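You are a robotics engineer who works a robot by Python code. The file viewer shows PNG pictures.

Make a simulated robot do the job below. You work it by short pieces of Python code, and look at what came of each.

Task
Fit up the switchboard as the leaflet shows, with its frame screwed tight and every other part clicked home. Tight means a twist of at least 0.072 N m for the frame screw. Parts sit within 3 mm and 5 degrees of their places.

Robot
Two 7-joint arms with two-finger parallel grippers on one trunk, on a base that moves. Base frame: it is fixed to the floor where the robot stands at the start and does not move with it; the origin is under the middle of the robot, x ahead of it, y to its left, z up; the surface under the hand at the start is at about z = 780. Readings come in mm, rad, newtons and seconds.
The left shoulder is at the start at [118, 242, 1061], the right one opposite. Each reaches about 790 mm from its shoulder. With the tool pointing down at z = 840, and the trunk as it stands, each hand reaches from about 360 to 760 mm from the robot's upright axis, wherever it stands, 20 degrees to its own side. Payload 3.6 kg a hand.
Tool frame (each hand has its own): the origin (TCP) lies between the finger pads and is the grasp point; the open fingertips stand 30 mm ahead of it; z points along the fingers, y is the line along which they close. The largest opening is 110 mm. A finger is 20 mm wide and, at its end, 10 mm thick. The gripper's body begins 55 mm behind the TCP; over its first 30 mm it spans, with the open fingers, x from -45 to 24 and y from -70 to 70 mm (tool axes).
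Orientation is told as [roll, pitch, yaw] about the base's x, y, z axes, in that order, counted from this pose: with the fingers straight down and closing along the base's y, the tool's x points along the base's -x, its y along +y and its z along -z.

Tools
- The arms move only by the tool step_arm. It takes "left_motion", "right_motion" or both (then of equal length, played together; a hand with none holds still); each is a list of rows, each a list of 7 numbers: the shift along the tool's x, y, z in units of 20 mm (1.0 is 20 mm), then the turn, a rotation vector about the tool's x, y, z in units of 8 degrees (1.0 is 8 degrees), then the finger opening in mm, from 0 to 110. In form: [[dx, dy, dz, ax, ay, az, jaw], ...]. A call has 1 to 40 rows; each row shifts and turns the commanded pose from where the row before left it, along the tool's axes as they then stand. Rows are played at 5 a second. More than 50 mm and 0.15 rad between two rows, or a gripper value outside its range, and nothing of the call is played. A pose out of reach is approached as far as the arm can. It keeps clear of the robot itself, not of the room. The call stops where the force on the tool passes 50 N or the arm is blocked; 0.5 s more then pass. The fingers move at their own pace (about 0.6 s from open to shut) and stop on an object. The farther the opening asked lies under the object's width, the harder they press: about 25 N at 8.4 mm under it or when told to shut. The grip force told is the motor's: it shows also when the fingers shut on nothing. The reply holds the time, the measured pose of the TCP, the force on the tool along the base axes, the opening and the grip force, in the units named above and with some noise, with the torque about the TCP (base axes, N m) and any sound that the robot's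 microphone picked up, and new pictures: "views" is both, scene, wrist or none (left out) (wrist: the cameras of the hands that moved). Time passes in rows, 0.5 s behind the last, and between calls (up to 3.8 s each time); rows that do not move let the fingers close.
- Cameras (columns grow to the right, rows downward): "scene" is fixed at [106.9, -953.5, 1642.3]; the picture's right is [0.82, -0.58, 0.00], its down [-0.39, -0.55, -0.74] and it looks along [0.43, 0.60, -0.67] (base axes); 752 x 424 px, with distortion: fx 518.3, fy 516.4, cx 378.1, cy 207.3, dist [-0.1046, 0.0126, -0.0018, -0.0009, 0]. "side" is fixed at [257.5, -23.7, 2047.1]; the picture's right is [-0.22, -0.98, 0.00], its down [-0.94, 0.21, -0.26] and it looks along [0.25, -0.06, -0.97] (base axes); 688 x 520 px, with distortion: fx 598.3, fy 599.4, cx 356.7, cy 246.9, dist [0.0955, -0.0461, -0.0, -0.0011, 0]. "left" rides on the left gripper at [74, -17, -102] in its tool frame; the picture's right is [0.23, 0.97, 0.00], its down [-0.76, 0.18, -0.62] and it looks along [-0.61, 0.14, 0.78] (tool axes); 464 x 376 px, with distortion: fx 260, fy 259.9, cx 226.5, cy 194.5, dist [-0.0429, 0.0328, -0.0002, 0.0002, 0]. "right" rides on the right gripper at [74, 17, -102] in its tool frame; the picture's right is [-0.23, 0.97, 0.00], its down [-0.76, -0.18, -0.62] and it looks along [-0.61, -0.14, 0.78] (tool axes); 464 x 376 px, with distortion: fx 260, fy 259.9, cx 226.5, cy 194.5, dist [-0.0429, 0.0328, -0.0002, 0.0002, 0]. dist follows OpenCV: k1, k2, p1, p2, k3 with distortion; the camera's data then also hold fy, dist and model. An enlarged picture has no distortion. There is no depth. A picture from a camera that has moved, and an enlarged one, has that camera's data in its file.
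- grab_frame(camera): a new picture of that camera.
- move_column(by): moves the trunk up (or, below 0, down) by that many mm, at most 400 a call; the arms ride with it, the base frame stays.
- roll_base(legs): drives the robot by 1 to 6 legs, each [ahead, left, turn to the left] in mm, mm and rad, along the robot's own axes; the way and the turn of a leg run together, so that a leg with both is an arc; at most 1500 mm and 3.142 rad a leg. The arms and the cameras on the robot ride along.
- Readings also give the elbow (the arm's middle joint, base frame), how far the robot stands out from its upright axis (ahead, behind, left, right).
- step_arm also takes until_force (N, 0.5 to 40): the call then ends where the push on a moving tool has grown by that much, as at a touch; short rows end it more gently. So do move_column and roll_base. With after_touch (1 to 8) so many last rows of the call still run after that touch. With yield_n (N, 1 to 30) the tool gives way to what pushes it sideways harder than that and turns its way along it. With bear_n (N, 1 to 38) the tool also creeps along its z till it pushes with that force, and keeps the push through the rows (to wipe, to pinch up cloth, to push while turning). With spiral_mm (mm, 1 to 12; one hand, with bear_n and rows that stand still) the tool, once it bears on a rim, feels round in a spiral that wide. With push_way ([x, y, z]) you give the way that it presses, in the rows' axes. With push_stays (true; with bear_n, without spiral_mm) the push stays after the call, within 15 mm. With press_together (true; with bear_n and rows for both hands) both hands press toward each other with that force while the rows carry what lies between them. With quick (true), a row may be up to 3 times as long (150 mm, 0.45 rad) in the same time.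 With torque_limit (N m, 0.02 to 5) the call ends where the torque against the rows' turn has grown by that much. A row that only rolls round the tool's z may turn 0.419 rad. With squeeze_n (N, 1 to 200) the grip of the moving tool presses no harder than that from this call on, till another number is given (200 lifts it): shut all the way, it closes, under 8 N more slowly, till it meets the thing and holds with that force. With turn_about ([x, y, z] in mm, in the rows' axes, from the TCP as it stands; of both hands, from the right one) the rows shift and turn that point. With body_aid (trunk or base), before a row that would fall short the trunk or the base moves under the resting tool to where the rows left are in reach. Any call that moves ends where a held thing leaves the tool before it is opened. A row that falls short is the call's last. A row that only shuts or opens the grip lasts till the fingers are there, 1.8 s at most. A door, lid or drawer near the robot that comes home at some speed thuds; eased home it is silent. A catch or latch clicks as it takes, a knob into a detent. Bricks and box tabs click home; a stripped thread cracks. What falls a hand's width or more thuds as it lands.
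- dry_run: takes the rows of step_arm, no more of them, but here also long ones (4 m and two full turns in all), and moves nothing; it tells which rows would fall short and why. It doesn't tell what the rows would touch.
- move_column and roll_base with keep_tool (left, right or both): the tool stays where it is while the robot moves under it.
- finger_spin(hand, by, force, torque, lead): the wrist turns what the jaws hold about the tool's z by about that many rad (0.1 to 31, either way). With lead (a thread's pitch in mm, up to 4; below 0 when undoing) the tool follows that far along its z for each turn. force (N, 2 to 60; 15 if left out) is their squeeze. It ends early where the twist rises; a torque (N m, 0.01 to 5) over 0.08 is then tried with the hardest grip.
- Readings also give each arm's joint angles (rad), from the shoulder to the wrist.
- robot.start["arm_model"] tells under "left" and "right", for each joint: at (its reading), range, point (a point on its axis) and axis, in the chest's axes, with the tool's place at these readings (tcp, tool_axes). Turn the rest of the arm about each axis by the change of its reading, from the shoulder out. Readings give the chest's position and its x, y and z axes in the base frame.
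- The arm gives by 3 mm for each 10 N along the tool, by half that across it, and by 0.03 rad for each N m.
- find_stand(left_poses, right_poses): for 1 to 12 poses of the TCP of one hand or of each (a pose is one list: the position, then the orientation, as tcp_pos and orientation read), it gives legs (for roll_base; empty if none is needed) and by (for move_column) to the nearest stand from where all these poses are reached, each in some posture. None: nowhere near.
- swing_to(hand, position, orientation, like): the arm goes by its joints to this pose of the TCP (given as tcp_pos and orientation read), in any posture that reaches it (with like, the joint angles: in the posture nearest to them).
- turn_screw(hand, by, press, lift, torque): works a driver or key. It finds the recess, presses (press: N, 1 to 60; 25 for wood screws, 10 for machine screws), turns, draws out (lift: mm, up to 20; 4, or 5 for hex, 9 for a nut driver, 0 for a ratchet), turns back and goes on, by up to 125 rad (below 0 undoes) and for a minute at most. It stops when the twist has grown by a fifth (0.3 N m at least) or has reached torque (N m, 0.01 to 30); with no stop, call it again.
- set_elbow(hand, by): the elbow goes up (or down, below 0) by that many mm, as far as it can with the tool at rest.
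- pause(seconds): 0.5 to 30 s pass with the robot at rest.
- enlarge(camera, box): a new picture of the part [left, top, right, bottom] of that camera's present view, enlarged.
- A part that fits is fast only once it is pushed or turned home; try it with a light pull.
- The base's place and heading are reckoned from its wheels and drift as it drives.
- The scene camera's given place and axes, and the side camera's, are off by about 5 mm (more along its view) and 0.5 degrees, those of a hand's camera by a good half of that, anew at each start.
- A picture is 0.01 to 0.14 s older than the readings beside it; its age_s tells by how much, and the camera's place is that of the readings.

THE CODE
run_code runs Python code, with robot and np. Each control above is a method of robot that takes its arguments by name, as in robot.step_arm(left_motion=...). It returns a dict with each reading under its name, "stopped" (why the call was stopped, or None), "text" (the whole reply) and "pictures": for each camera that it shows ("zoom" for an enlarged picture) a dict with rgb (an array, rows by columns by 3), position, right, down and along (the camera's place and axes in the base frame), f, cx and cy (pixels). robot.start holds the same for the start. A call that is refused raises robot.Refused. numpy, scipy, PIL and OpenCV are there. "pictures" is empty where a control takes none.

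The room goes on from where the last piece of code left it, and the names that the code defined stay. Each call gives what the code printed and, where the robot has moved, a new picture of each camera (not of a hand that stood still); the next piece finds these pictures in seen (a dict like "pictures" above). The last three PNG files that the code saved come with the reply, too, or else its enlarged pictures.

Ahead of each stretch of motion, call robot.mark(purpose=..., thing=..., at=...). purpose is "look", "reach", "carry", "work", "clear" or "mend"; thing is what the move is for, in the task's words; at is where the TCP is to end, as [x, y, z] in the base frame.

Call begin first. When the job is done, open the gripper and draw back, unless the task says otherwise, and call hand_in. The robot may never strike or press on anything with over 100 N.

Request:
begin()

```text
The code runs in /workdir/runs/start0.
time_s: 0.0
left_tcp_pos: [347.9, 18.6, 1058.9]
left_orientation: [0.001, 0.001, 0.001]
left_ft_force: [0.7, 0.0, 0.6]
left_wrist_torque: [0.02, -0.01, 0.02]
left_grip_width: 110.0
left_grip_force: 0.1
left_joint angles: [2.616, 0.304, -1.646, 2.011, 2.829, -1.714, 2.147]
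left_elbow: [340.9, 304.7, 1273.4]
right_tcp_pos: [428.5, -304.0, 1061.7]
right_orientation: [-0.001, -0.001, -0.001]
right_ft_force: [0.2, 0.8, -0.5]
right_wrist_torque: [-0.03, 0.01, 0.03]
right_grip_width: 110.3
right_grip_force: 0.1
right_joint angles: [2.786, 1.082, -2.037, 2.021, -1.791, 2.161, -3.011]
right_elbow: [230.7, -503.6, 1189.0]
trunk travel left (down, up): [-180.0, 583.0]
robot x, y, heading: [-4.4, 0.7, -0.003]
stands out: [482.0, 270.0, 363.0, 578.0]
chest position: [100.6, 1.6, 1066.4]
chest axes: [[0.9611, 0.0, -0.2762], [0.0, 1.0, 0.0001], [0.2762, -0.0001, 0.9611]]
at 0 s; pictures: scene, right, left, side
```

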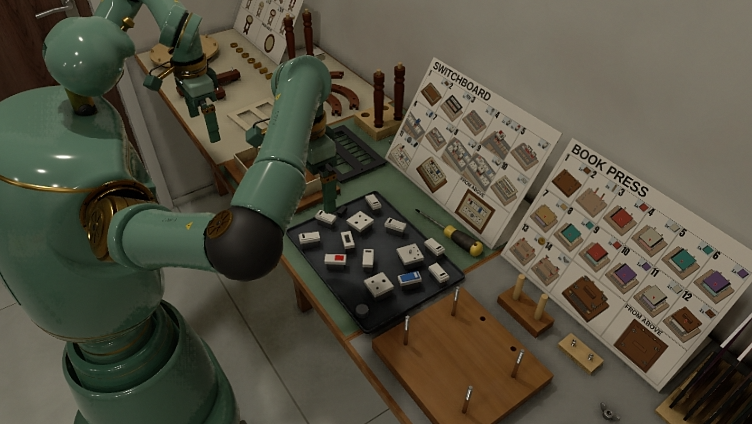

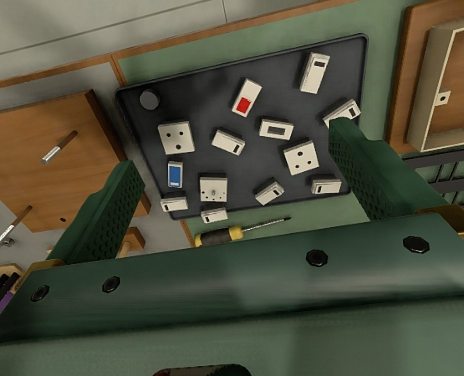

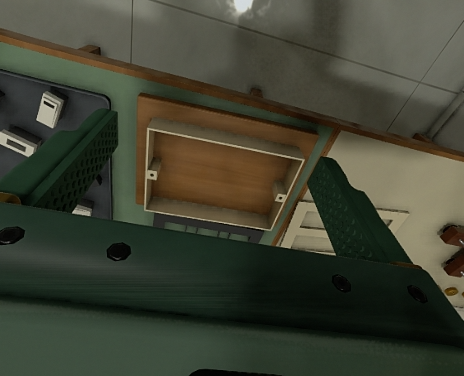

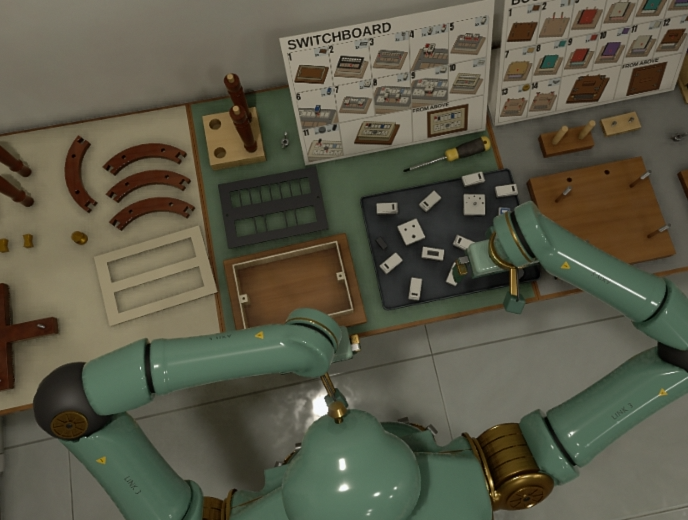

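```python
print(robot.start.keys())
for k,v in robot.start['pictures'].items():
    print(k,{a:b for a,b in v.items() if a!='rgb'})
r=robot.enlarge(camera='scene',box=[380,50,570,250])
r2=robot.enlarge(camera='side',box=[275,0,500,170])
print(r['text']);print(r['pictures']['zoom']['rgb'].shape)
import os;print(os.listdir('.'))
```

```text
dict_keys(['stopped', 'text', 'time_s', 'left_tcp_pos', 'left_orientation', 'left_ft_force', 'left_wrist_torque', 'left_grip_width', 'left_grip_force', 'left_joint angles', 'left_elbow', 'right_tcp_pos', 'right_orientation', 'right_ft_force', 'right_wrist_torque', 'right_grip_width', 'right_grip_force', 'right_joint angles', 'right_elbow', 'trunk travel left (down, up)', 'robot x, y, heading', 'stands out', 'chest position', 'chest axes', 'pictures', 'arm_model'])
scene {'position': array([ 106.9, -953.5, 1642.3]), 'right': array([ 0.8164, -0.5774,  0.    ]), 'down': array([-0.3892, -0.5503, -0.7387]), 'along': array([ 0.4266,  0.6031, -0.674 ]), 'f': 518.3, 'cx': 378.1, 'cy': 207.3, 'fy': 516.4, 'dist': array([-0.1046,  0.0126, -0.0018, -0.0009,  0.    ]), 'model': 'radial', 'age_s': 0.084}
right {'position': array([ 355.2, -286.5, 1165.2]), 'right': array([ 0.2293,  0.9734, -0.0013]), 'down': array([ 0.762 , -0.1786,  0.6223]), 'along': array([ 0.6056, -0.1437, -0.7827]), 'f': 260.0, 'cx': 226.5, 'cy': 194.5, 'fy': 259.9, 'dist': array([-0.0429,  0.0328, -0.0002,  0.0002,  0.    ]), 'model': 'radial', 'age_s': 0.029}
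left {'position': array([ 275.5,    2.5, 1162.2]), 'right': array([-0.2276,  0.9738,  0.0012]), 'down': array([0.7616, 0.1773, 0.6233]), 'along': array([ 0.6067,  0.1428, -0.782 ]), 'f': 260.0, 'cx': 226.5, 'cy': 194.5, 'fy': 259.9, 'dist': array([-0.0429,  0.0328, -0.0002,  0.0002,  0.    ]), 'model': 'radial', 'age_s': 0.015}
side {'position': array([ 257.5,  -23.7, 2047.1]), 'right': array([-0.2189, -0.9758,  0.    ]), 'down': array([-0.9432,  0.2116, -0.2561]), 'along': array([ 0.2499, -0.0561, -0.9666]), 'f': 598.3, 'cx': 356.7, 'cy': 246.9, 'fy': 599.4, 'dist': array([ 0.0955, -0.0461, -0.    , -0.0011,  0.    ]), 'model': 'radial', 'age_s': 0.056}
2.05 times; it has an f, cx and cy of its own
(421, 752, 3)
['now.json', '.link', '.new', '.mark', '.shown', 'printed.txt', 'pics']
at 0 s; pictures: 002_zoom.png, 003_zoom.png
```

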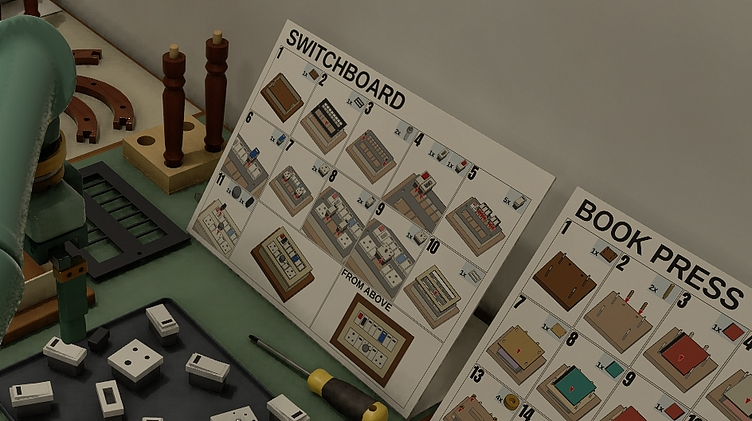

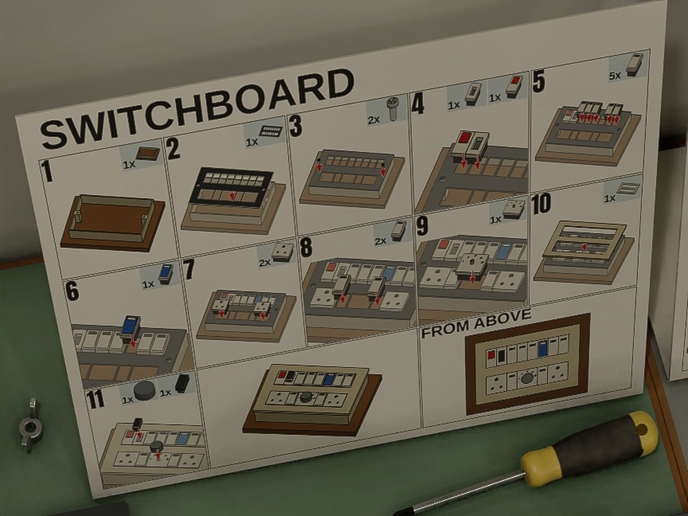

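```python
from PIL import Image
def zoom(cam,box,name=None,scale=None):
    r=robot.enlarge(camera=cam,box=box); p=r['pictures']['zoom']
    if name:
        im=Image.fromarray(p['rgb'])
        if scale: im=im.resize((int(im.width*scale),int(im.height*scale)),Image.LANCZOS)
        im.save(name)
    return p
zoom('side',[285,28,385,103],'a.png',1.6)
zoom('side',[365,15,485,105],'b.png',1.6)
zoom('side',[400,85,490,150],'c.png',1.6)
```

```text
at 0 s; pictures: a.png, b.png, c.png
```

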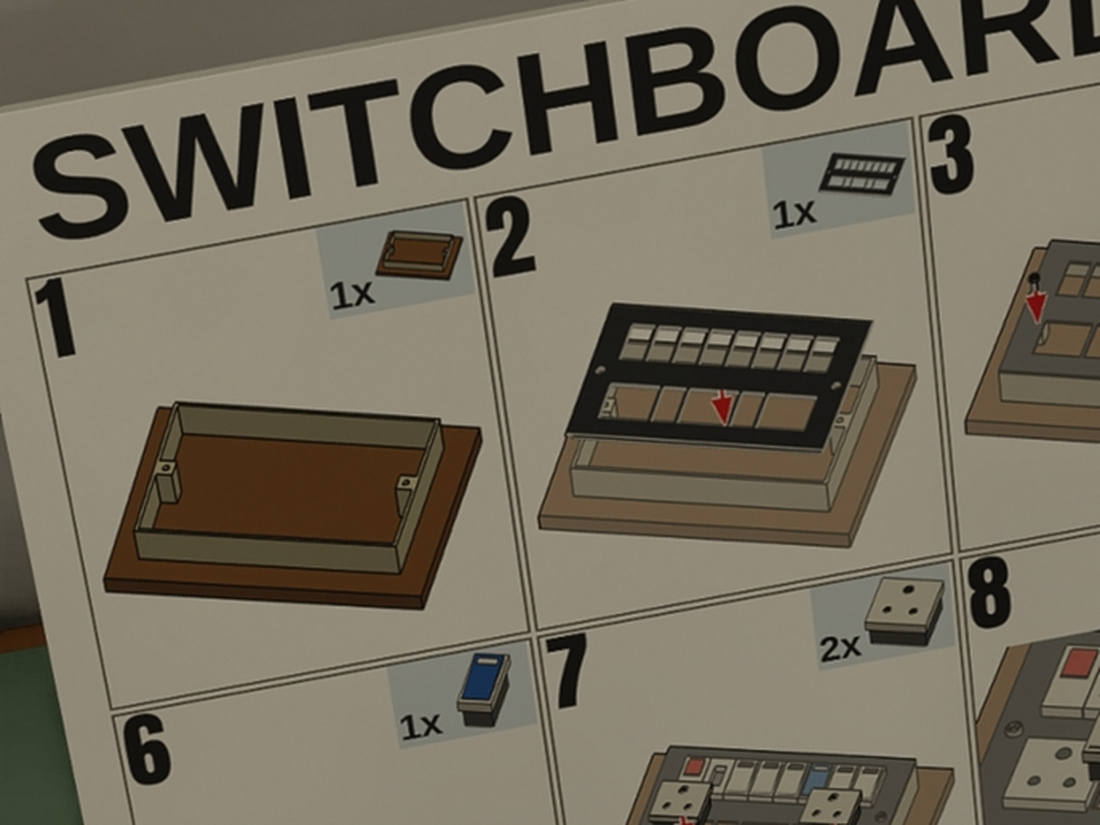

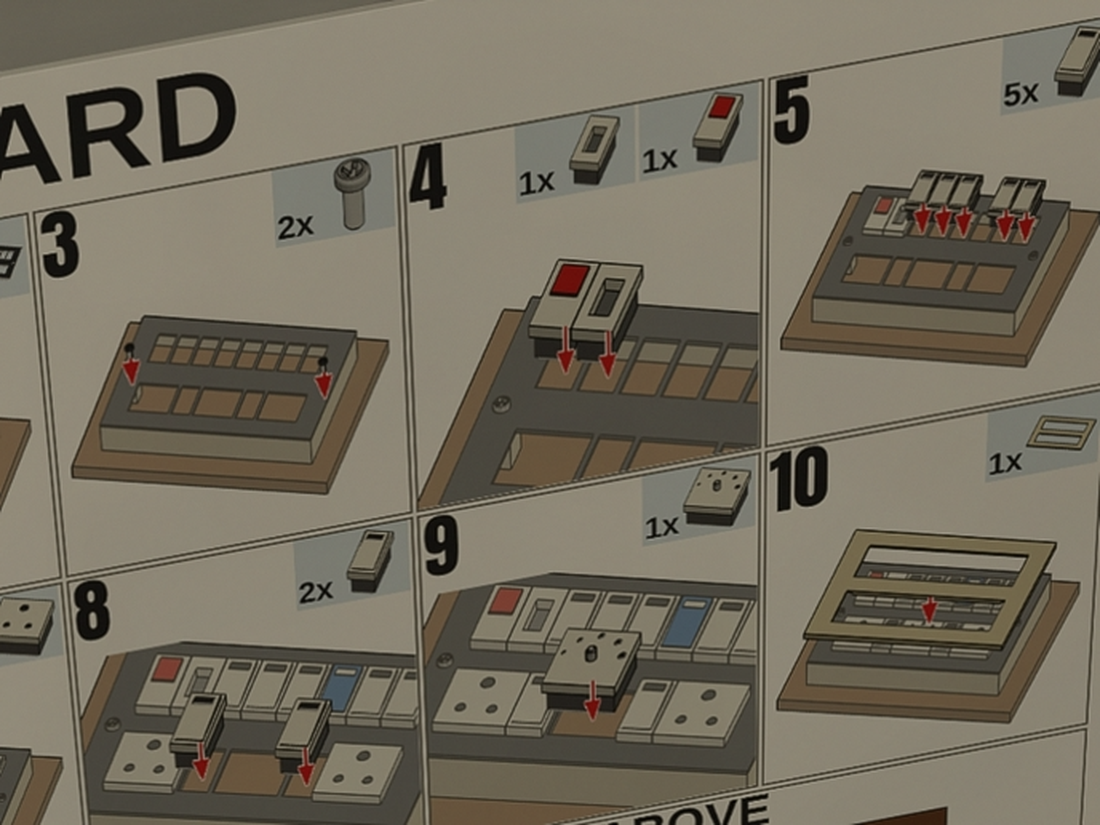

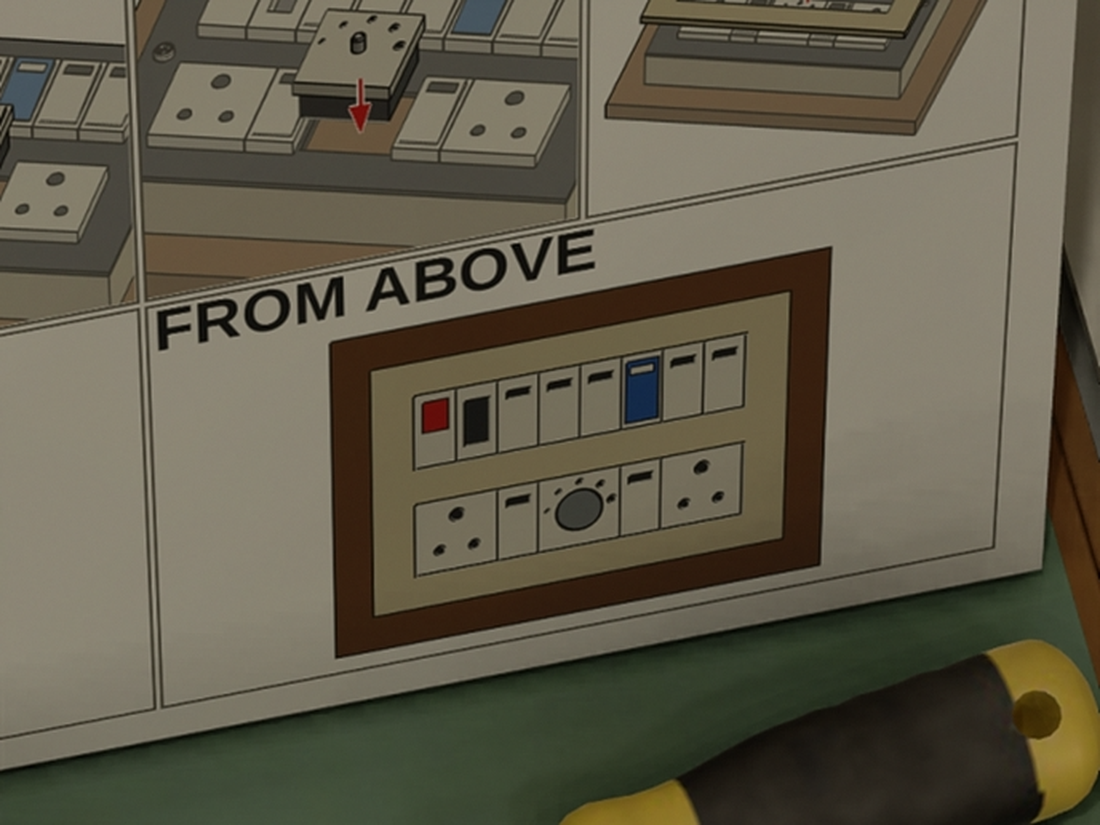

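```python
zoom('side',[290,85,410,168],'a.png',1.6)
zoom('side',[195,140,385,340],'b.png',1.8)
zoom('side',[350,130,545,315],'c.png',1.8)
```

```text
at 0 s; pictures: a.png, b.png, c.png
```

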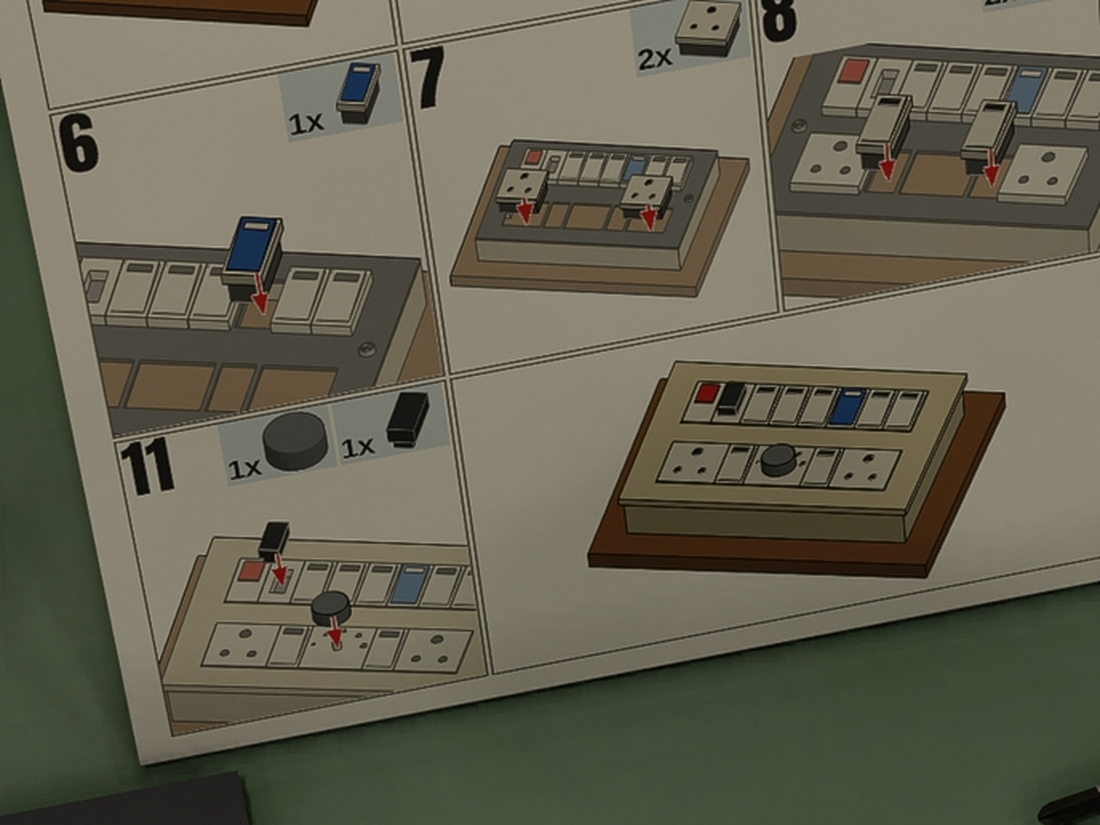

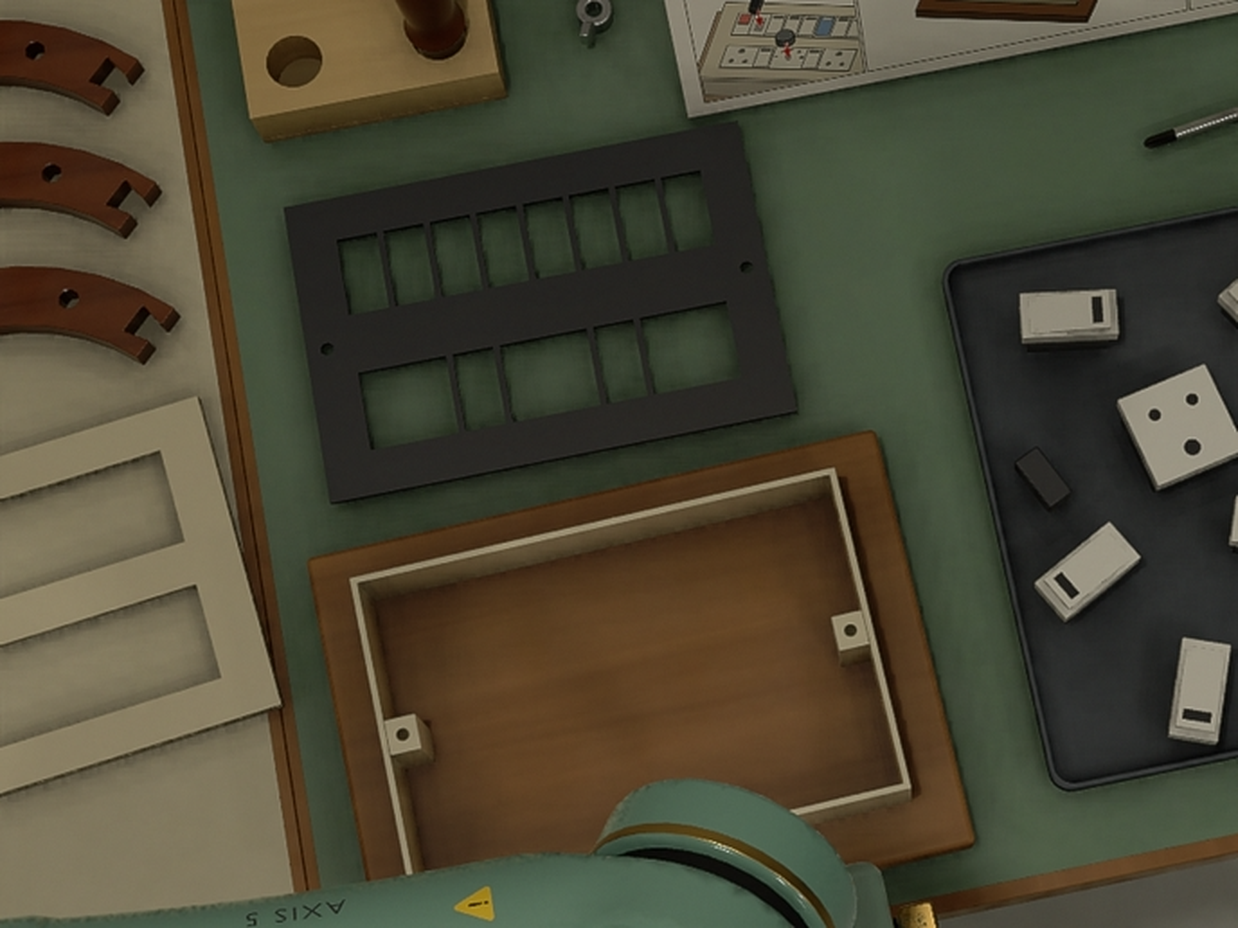

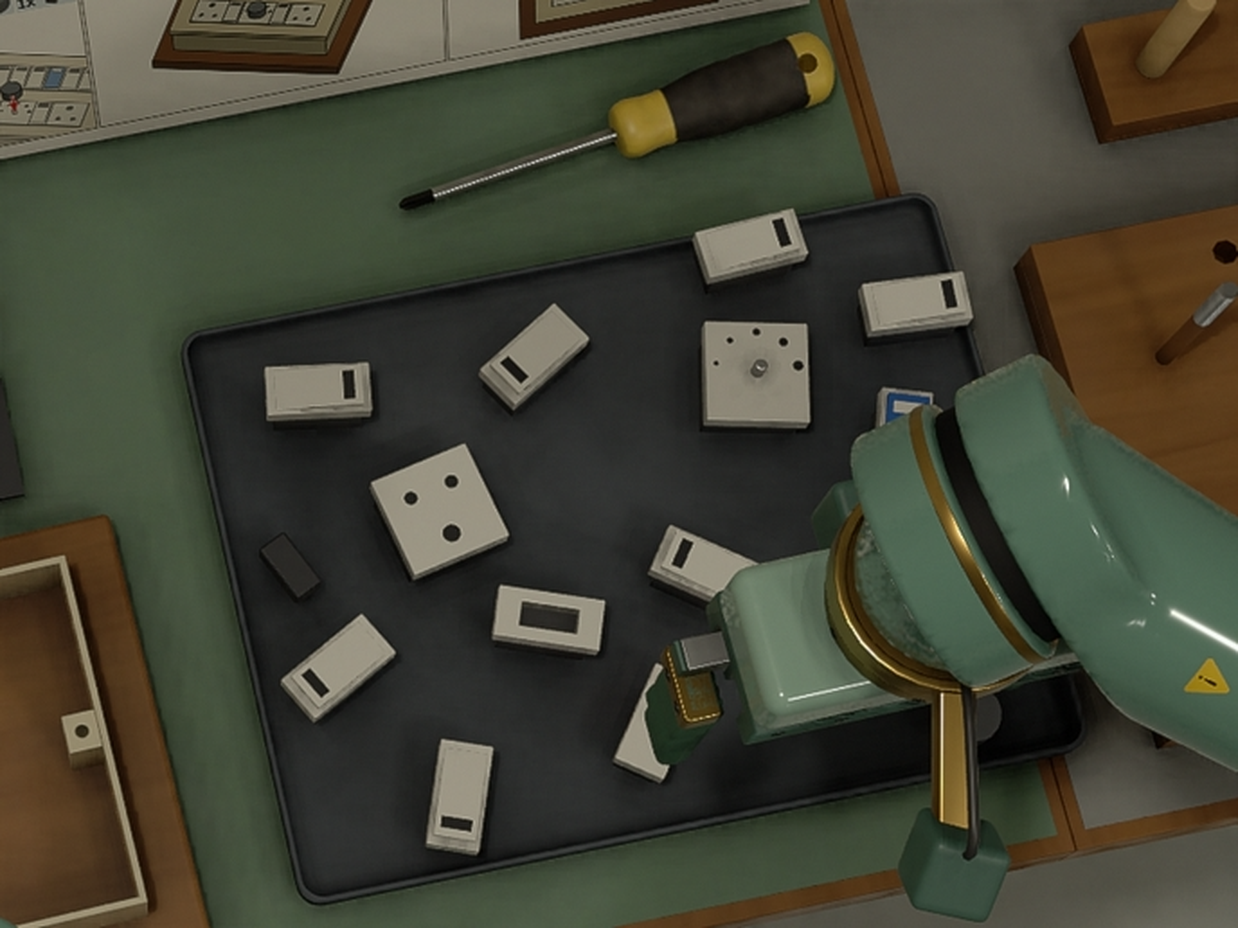

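```python
zoom('scene',[270,170,500,345],'a.png',1.8)
zoom('side',[80,200,250,340],'b.png',1.8)
zoom('scene',[200,80,400,230],'c.png',1.8)
```

```text
at 0 s; pictures: a.png, b.png, c.png
```

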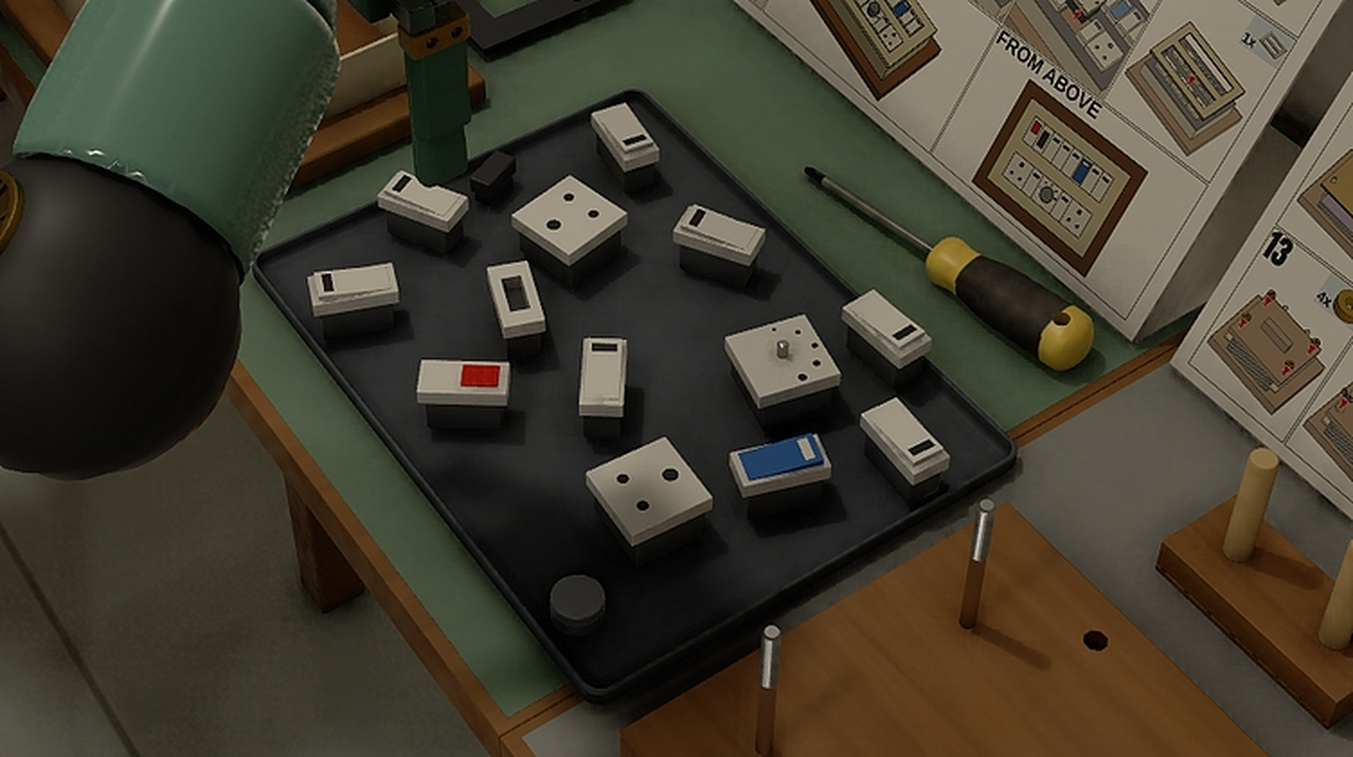

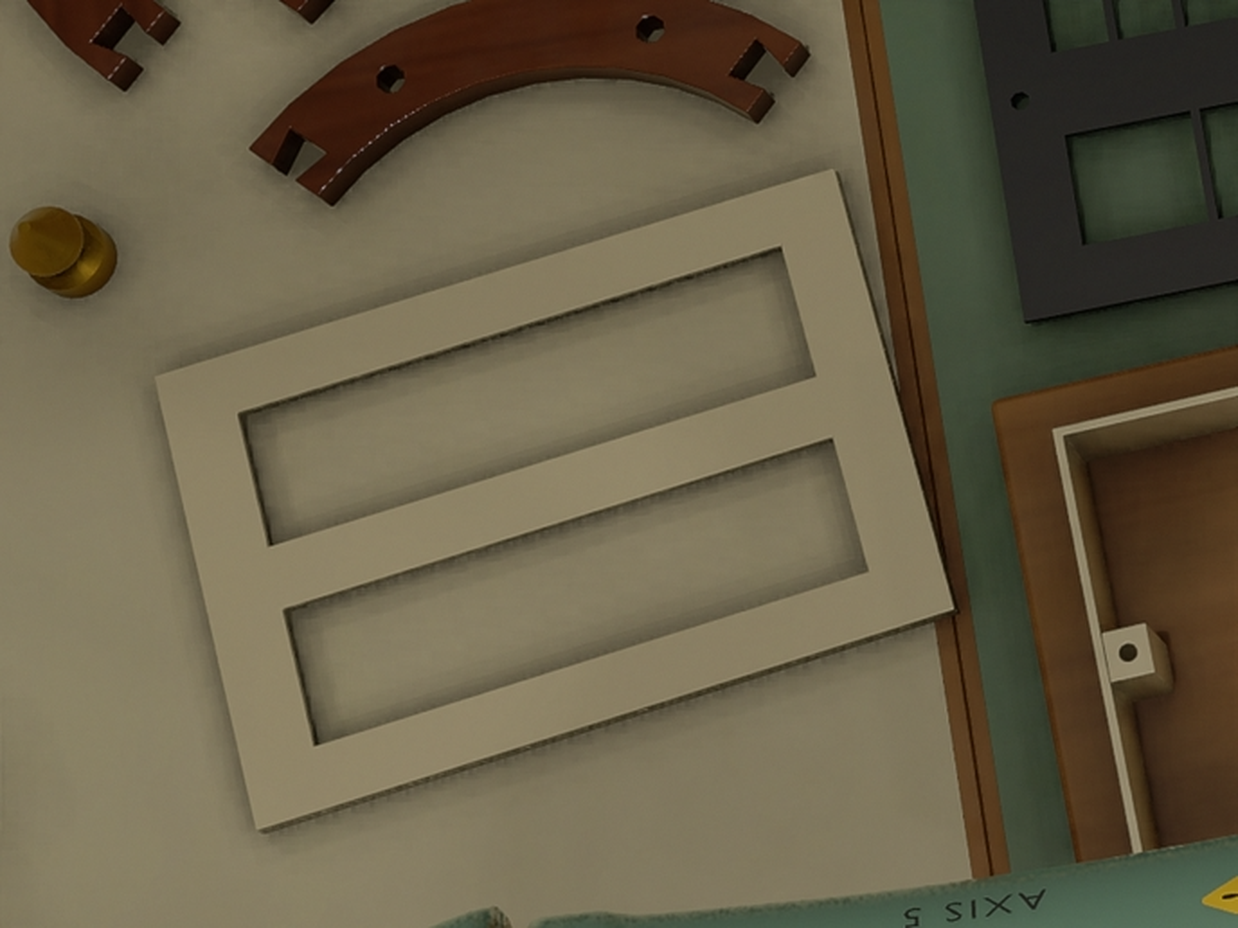

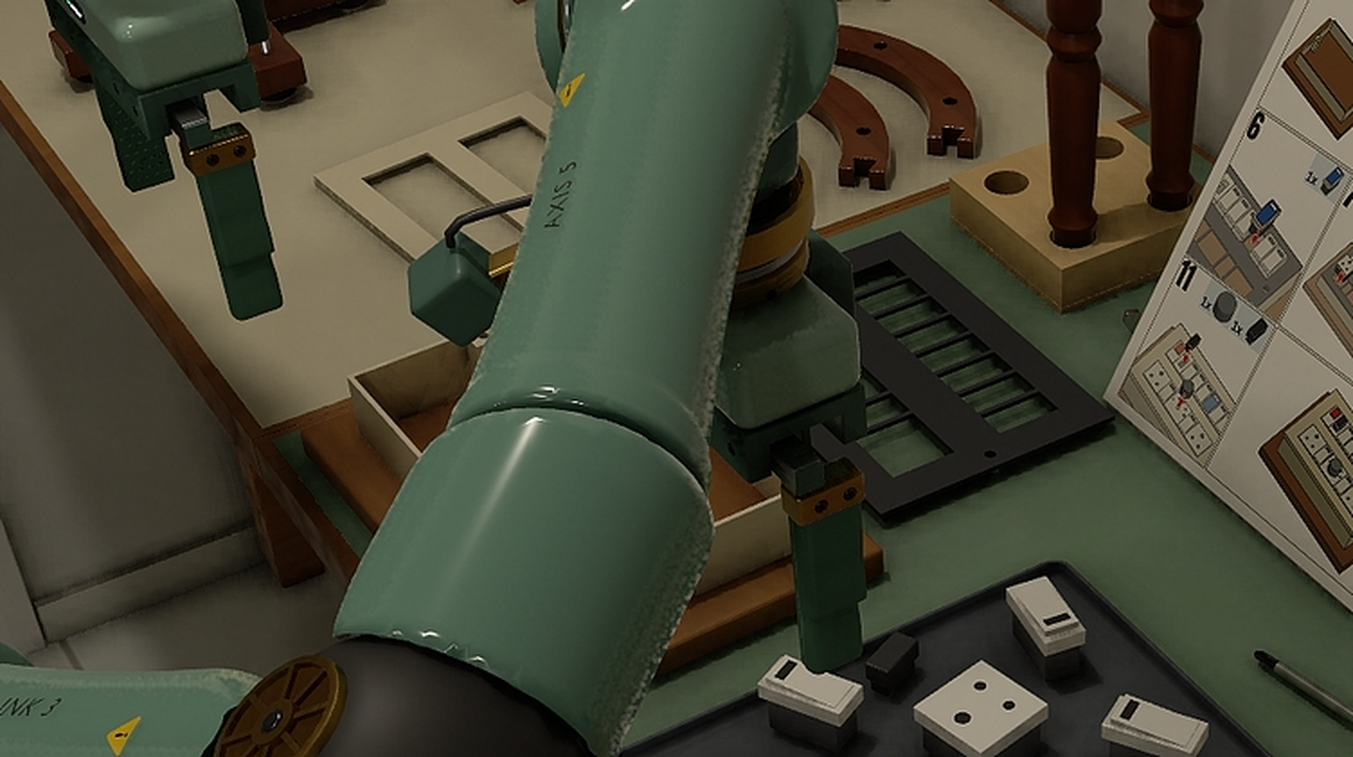

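```python
zoom('scene',[540,315,630,385],'a.png',1.6)
zoom('side',[580,95,660,155],'b.png',1.6)
zoom('side',[500,0,688,300],'c.png',1.8)
```

```text
at 0 s; pictures: a.png, b.png, c.png
```

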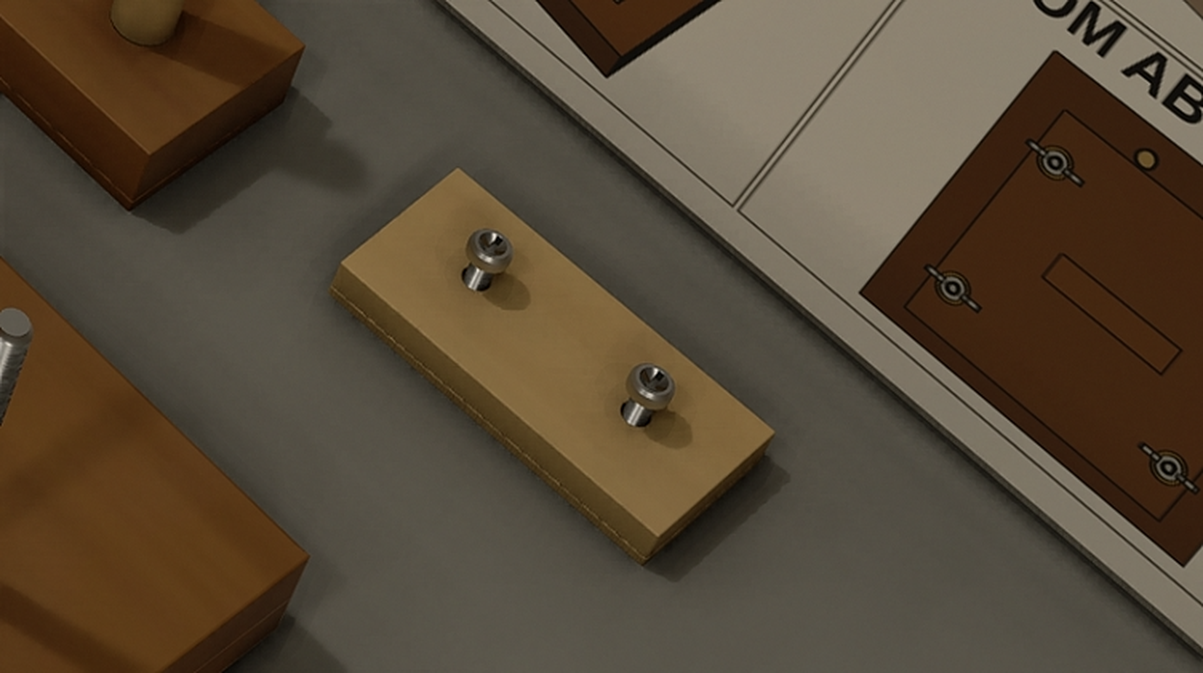

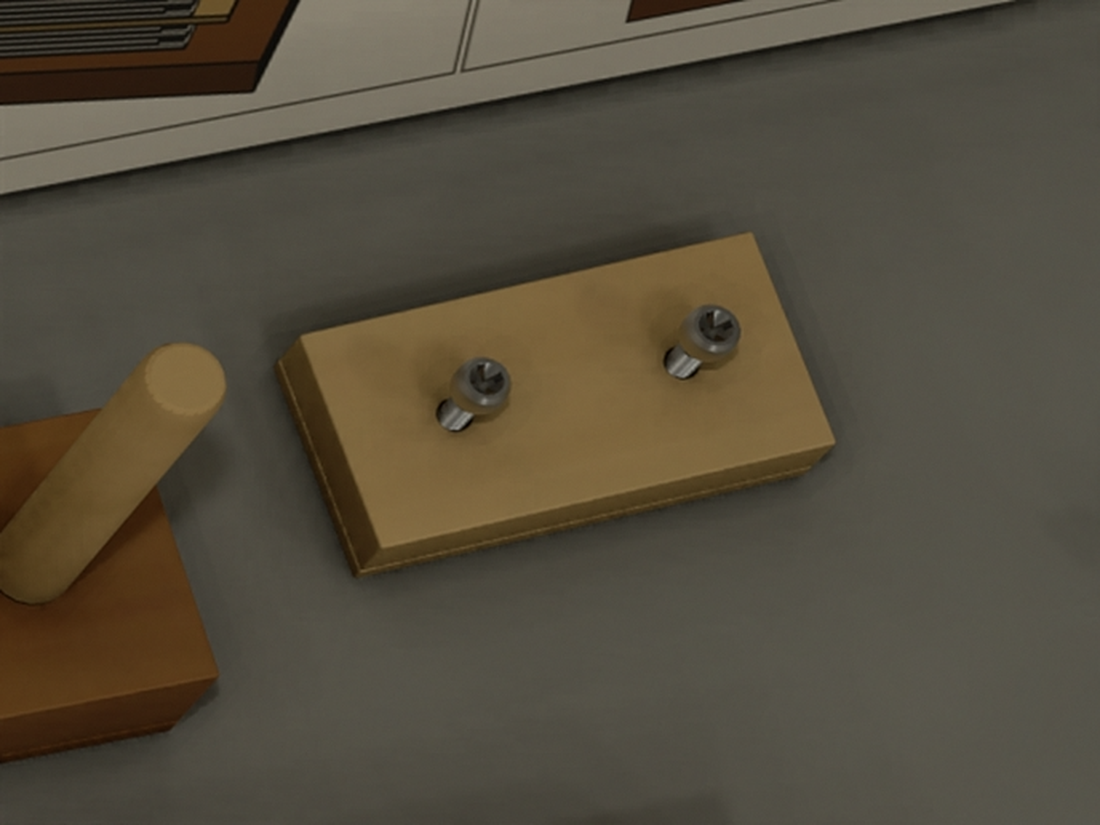

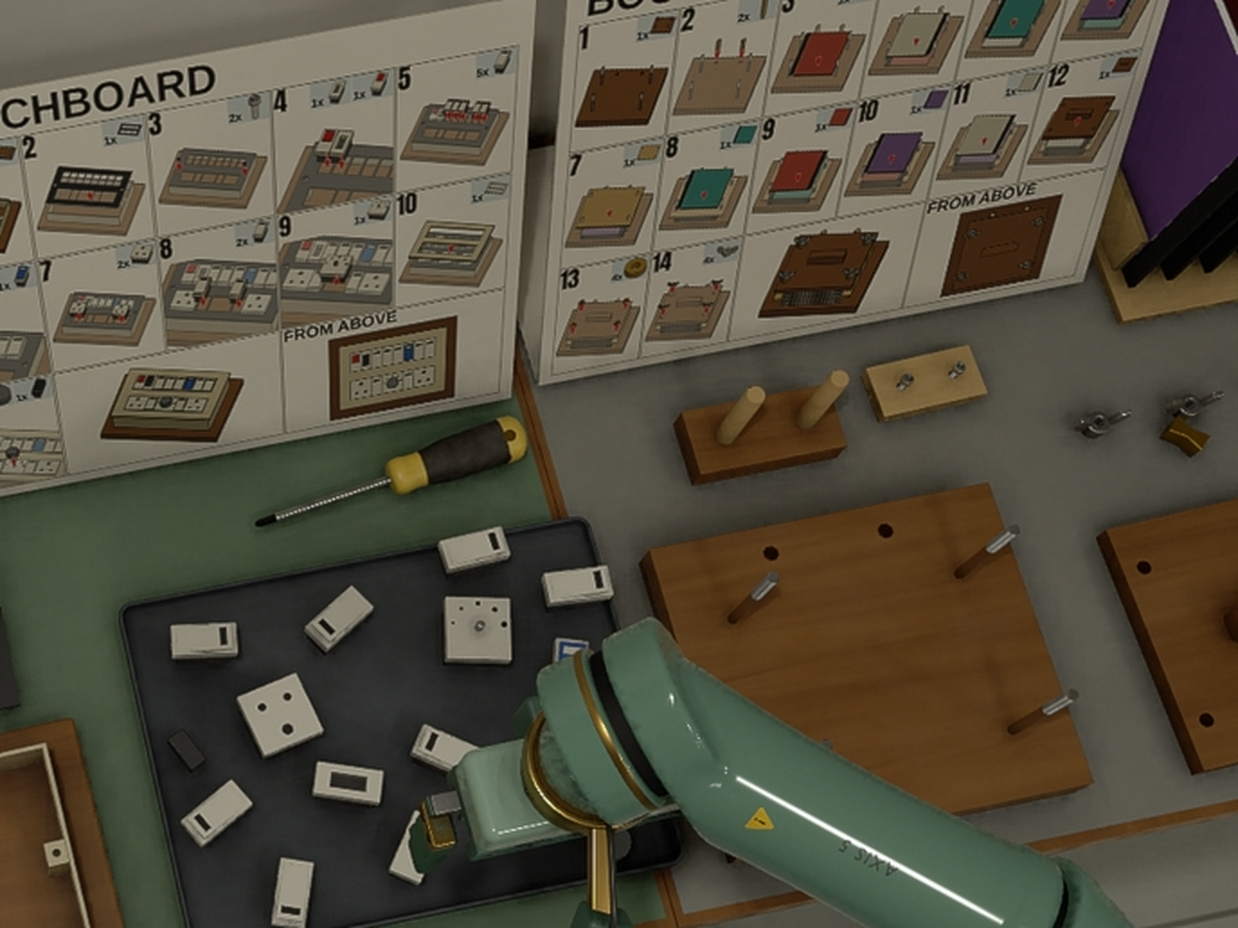

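```python
import cv2, pickle
from scipy.spatial.transform import Rotation as Rot
from scipy.optimize import least_squares
from PIL import ImageDraw
np.set_printoptions(precision=2,suppress=True,linewidth=160)
def camR(p): return np.array([p['right'],p['down'],p['along']])
def Kd(p):
    K=np.array([[p['f'],0,p['cx']],[0,p.get('fy',p['f']),p['cy']],[0,0,1.]])
    d=np.array(p.get('dist',np.zeros(5)),float)
    return K,d
def ray(p,uv):
    K,d=Kd(p)
    n=cv2.undistortPointsIter(np.array(uv,float).reshape(-1,1,2),K,d,None,None,(3,50,1e-9)).reshape(-1,2)
    v=np.c_[n,np.ones(len(n))]@camR(p)
    return v/np.linalg.norm(v,axis=1)[:,None]
def proj(p,X):
    X=np.atleast_2d(np.array(X,float)); K,d=Kd(p)
    c=(X-p['position'])@np.linalg.inv(camR(p))
    return cv2.projectPoints(c,np.zeros(3),np.zeros(3),K,d)[0].reshape(-1,2)
def onz(p,uv,z):
    v=ray(p,uv); t=(z-p['position'][2])/v[:,2]
    return p['position']+v*t[:,None]
def tri(obs):
    A=np.zeros((3,3));b=np.zeros(3)
    for p,uv in obs:
        v=ray(p,uv)[0];M=np.eye(3)-np.outer(v,v);A+=M;b+=M@p['position']
    X=np.linalg.solve(A,b)
    return X,[np.linalg.norm(np.cross(X-p['position'],ray(p,uv)[0])) for p,uv in obs]
def sc(p,s):
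    q=dict(p); im=Image.fromarray(p['rgb']); W,H=int(im.width*s),int(im.height*s)
    q['rgb']=np.array(im.resize((W,H),Image.LANCZOS)); sx=W/im.width; sy=H/im.height
    q['f']=p['f']*sx; q['fy']=p.get('fy',p['f'])*sy; q['cx']=(p['cx']+.5)*sx-.5; q['cy']=(p['cy']+.5)*sy-.5
    return q
def zoom(cam,box,name=None,scale=1.0,gain=1.0):
    r=robot.enlarge(camera=cam,box=box); p=r['pictures']['zoom']
    if scale!=1: p=sc(p,scale)
    if name: save(p,name,gain)
    return p
def save(p,name,gain=1.0):
    a=p['rgb'] if isinstance(p,dict) else p
    if gain!=1: a=(255*np.clip(a/255.,0,1)**(1/gain)).astype(np.uint8)
    Image.fromarray(a).save(name)
S0=robot.start['pictures']
zA=zoom('side',[195,140,385,340],None,1.8)
zB=zoom('side',[350,130,545,315],None,1.8)
zC=zoom('scene',[270,170,500,345],None,1.8)
zD=zoom('scene',[200,80,400,230],None,1.8)
zE=zoom('scene',[540,315,630,385],None,1.6)
zF=zoom('side',[580,95,660,155],None,1.6)
zG=zoom('side',[80,200,250,340],None,1.8)
print({a:b for a,b in zA.items() if a!='rgb'})
print('screw1',tri([(zE,(490,243)),(zF,(486,376))]))
print('screw2',tri([(zE,(652,378)),(zF,(715,324))]))
print('block corner',tri([(zE,(459,169)),(zF,(302,335))]))
print('block corner',tri([(zE,(657,536)),(zF,(835,443))]))
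print('block bottom',tri([(zE,(646,566)),(zF,(815,468))]))
print('socket big',tri([(zC,(553,225)),(zB,(452,533))]))
print('reg pin',tri([(zC,(783,343)),(zB,(760,367))]))
print('driver tip',tri([(zC,(805,171)),(zB,(400,205))]))
print('frame hole',tri([(zD,(990,454)),(zA,(746,267))]))
print('frame corner',tri([(zD,(1114,417)),(zA,(738,122))]))
print('frame corner',tri([(zD,(882,514)),(zA,(797,411))]))
print('frame corner',tri([(zD,(900,232)),(zA,(285,208))]))
print('cover corner',tri([(zD,(314,176)),(zG,(259,829))]))
print('cover corner',tri([(zD,(529,91)),(zG,(156,376))]))
zR=zoom('right',[100,20,380,260],'a.png',2.4,1.3)
zL=zoom('left',[110,70,350,260],'b.png',2.4,1.3)
```

```text
{'position': array([ 257.5,  -23.7, 2047.1]), 'right': array([-0.22, -0.98,  0.  ]), 'down': array([-0.94,  0.21, -0.26]), 'along': array([ 0.25, -0.06, -0.97]), 'f': 2789.998546511628, 'cx': 927.4601744186048, 'cy': 496.2317829457364, 'age_s': 0.056, 'fy': 2788.496124031008}
screw1 (array([ 734.66, -726.47,  792.66]), [np.float64(2.4831334385916146), np.float64(2.483133438591628)])
screw2 (array([ 735.84, -766.91,  792.26]), [np.float64(2.121978235093263), np.float64(2.121978235093347)])
block corner (array([ 753.94, -706.65,  779.14]), [np.float64(2.2288114229753253), np.float64(2.2288114229754887)])
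block corner (array([ 716.34, -787.62,  778.29]), [np.float64(1.9477820108369475), np.float64(1.9477820108370234)])
block bottom (array([ 716.15, -788.74,  768.23]), [np.float64(2.1794500914699566), np.float64(2.179450091469661)])
socket big (array([ 569.56, -219.04,  806.09]), [np.float64(4.914806610138546), np.float64(4.914806610138879)])
reg pin (array([ 612.32, -365.81,  813.31]), [np.float64(3.5005560801106053), np.float64(3.5005560801106252)])
driver tip (array([ 731.82, -238.12,  774.63]), [np.float64(5.166868917337886), np.float64(5.166868917337807)])
frame hole (array([708.85, -35.59, 782.79]), [np.float64(5.395617651569383), np.float64(5.395617651569093)])
frame corner (array([783.28, -46.91, 782.14]), [np.float64(5.0615664091833015), np.float64(5.061566409183067)])
frame corner (array([633.67, -44.71, 782.25]), [np.float64(5.005285400985672), np.float64(5.0052854009858)])
frame corner (array([785.8 , 174.91, 783.47]), [np.float64(6.126625986374632), np.float64(6.126625986374748)])
cover corner (array([524.53, 442.89, 779.83]), [np.float64(7.2564164922917636), np.float64(7.256416492291698)])
cover corner (array([679.67, 457.88, 780.9 ]), [np.float64(6.9198133450819785), np.float64(6.919813345082272)])
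at 0 s; pictures: a.png, b.png
```

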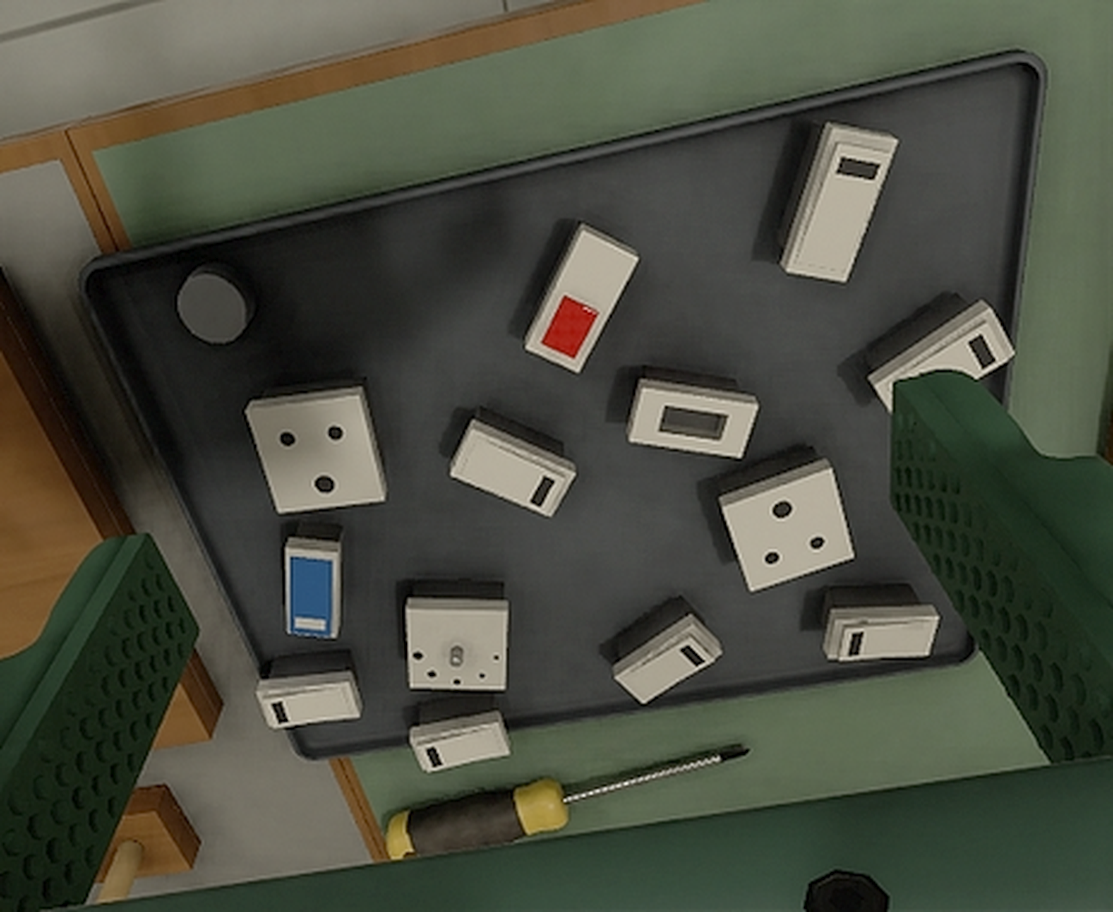

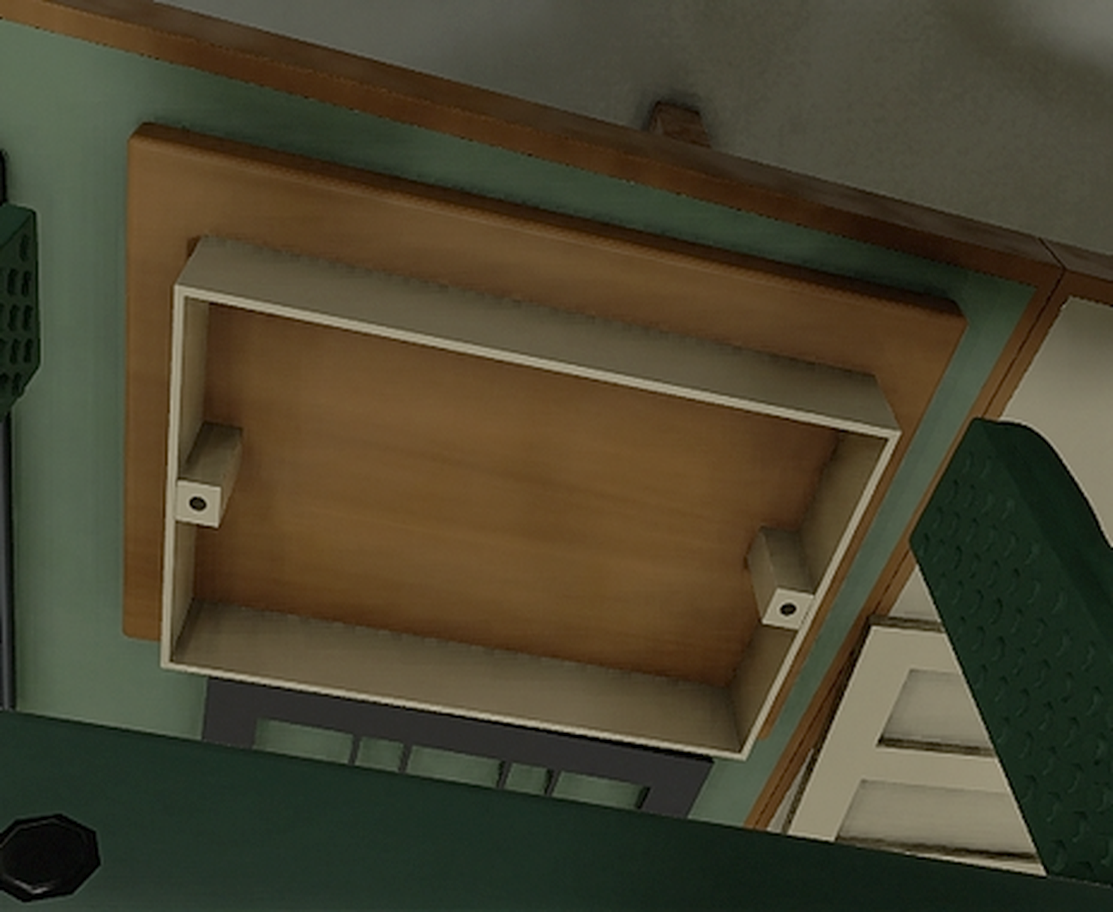

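```python
for i in range(4):
    r=robot.grab_frame(camera='left'); p=r['pictures']['left']
    print(p['position'],p['along']*1000,p['right']*1000,r.get('left_tcp_pos'),r.get('time_s'))
print(r.keys()); print(r['text'])
print(robot.start['arm_model'])
print([m for m in dir(robot) if not m.startswith('_')])
print(open('now.json').read()[:1500])
```

```text
[ 275.5    2.5 1162.2] [ 606.7  142.8 -782. ] [-227.6  973.8    1.2] None None
[ 275.5    2.5 1162.2] [ 606.7  142.8 -782. ] [-227.6  973.8    1.2] None None
[ 275.5    2.5 1162.2] [ 606.7  142.8 -782. ] [-227.6  973.8    1.2] None None
[ 275.5    2.5 1162.2] [ 606.7  142.8 -782. ] [-227.6  973.8    1.2] None None
dict_keys(['stopped', 'text', 'taken', 'pictures'])
taken
{'left': {'at': [2.61625, 0.30404, -1.64672, 2.01044, 2.82935, -1.71391, 2.14623], 'range': [[-1.15192, 2.96706], [-0.40143, 2.56563], [-2.56563, 2.56563], [0.03491, 2.51327], [-2.86234, 2.86234], [-2.86234, 2.86234], [-3.00197, 3.00197]], 'point': [[19.3, 173.8, 0.1], [19.3, 241.9, 0.1], [64.1, 269.9, 77.4], [174.7, 307.6, 264.2], [189.2, 212.6, 274.7], [187.5, 19.0, 245.0], [202.7, 19.0, 192.1]], 'axis': [[0.0, -1.0, 0.0001], [-0.8655, 0.0001, 0.5009], [-0.478, -0.2995, -0.8257], [0.8516, 0.0722, -0.5192], [0.0088, 0.9884, 0.1519], [-0.8368, 0.4705, 0.2801], [-0.2762, -0.0003, 0.9611]], 'slides': [False, False, False, False, False, False, False], 'tcp': [240.0, 19.1, 62.3], 'tool_axes': [[-0.9611, -0.0008, -0.2762], [-0.0009, 1.0, 0.0], [0.2762, 0.0003, -0.9611]]}, 'right': {'at': [2.78502, 1.08193, -2.0361, 2.02179, -1.79123, 2.16072, -3.00999], 'range': [[-1.15192, 2.96706], [-0.40143, 2.56563], [-2.56563, 2.56563], [0.03491, 2.51327], [-2.86234, 2.86234], [-2.86234, 2.86234], [-3.00197, 3.00197]], 'point': [[19.3, -173.5, 0.2], [19.3, -241.6, 0.2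], [34.6, -324.2, 41.4], [90.6, -504.8, 154.5], [154.9, -452.3, 204.2], [263.5, -303.0, 269.4], [278.7, -303.0, 216.5]], 'axis': [[0.0, -1.0, 0.0001], [0.9373, -0.0001, -0.3485], [0.1636, -0.8828, 0.4403], [-0.6996, 0.2108, 0.6828], [0.5547, 0.7625, 0.3329], [0.0293, 0.8583, -0.5123], [0.2762, -0.0004, -0.9611]], 'slides': [False, False, False, False, False, False, False], 'tcp': [316.0, -303.1, 86.8], 'tool_axes': [[-0.9611, 0.0004, -0.2762], [0.0005, 1.0, -0.0003], [0.2762, -0.0004, -0.9611]]}}
['Refused', 'start']
{"scene": "pics/001_scene", "right": "pics/001_right", "left": "pics/001_left", "side": "pics/001_side"}
at 0 s; pictures: none, as the robot has not moved
```

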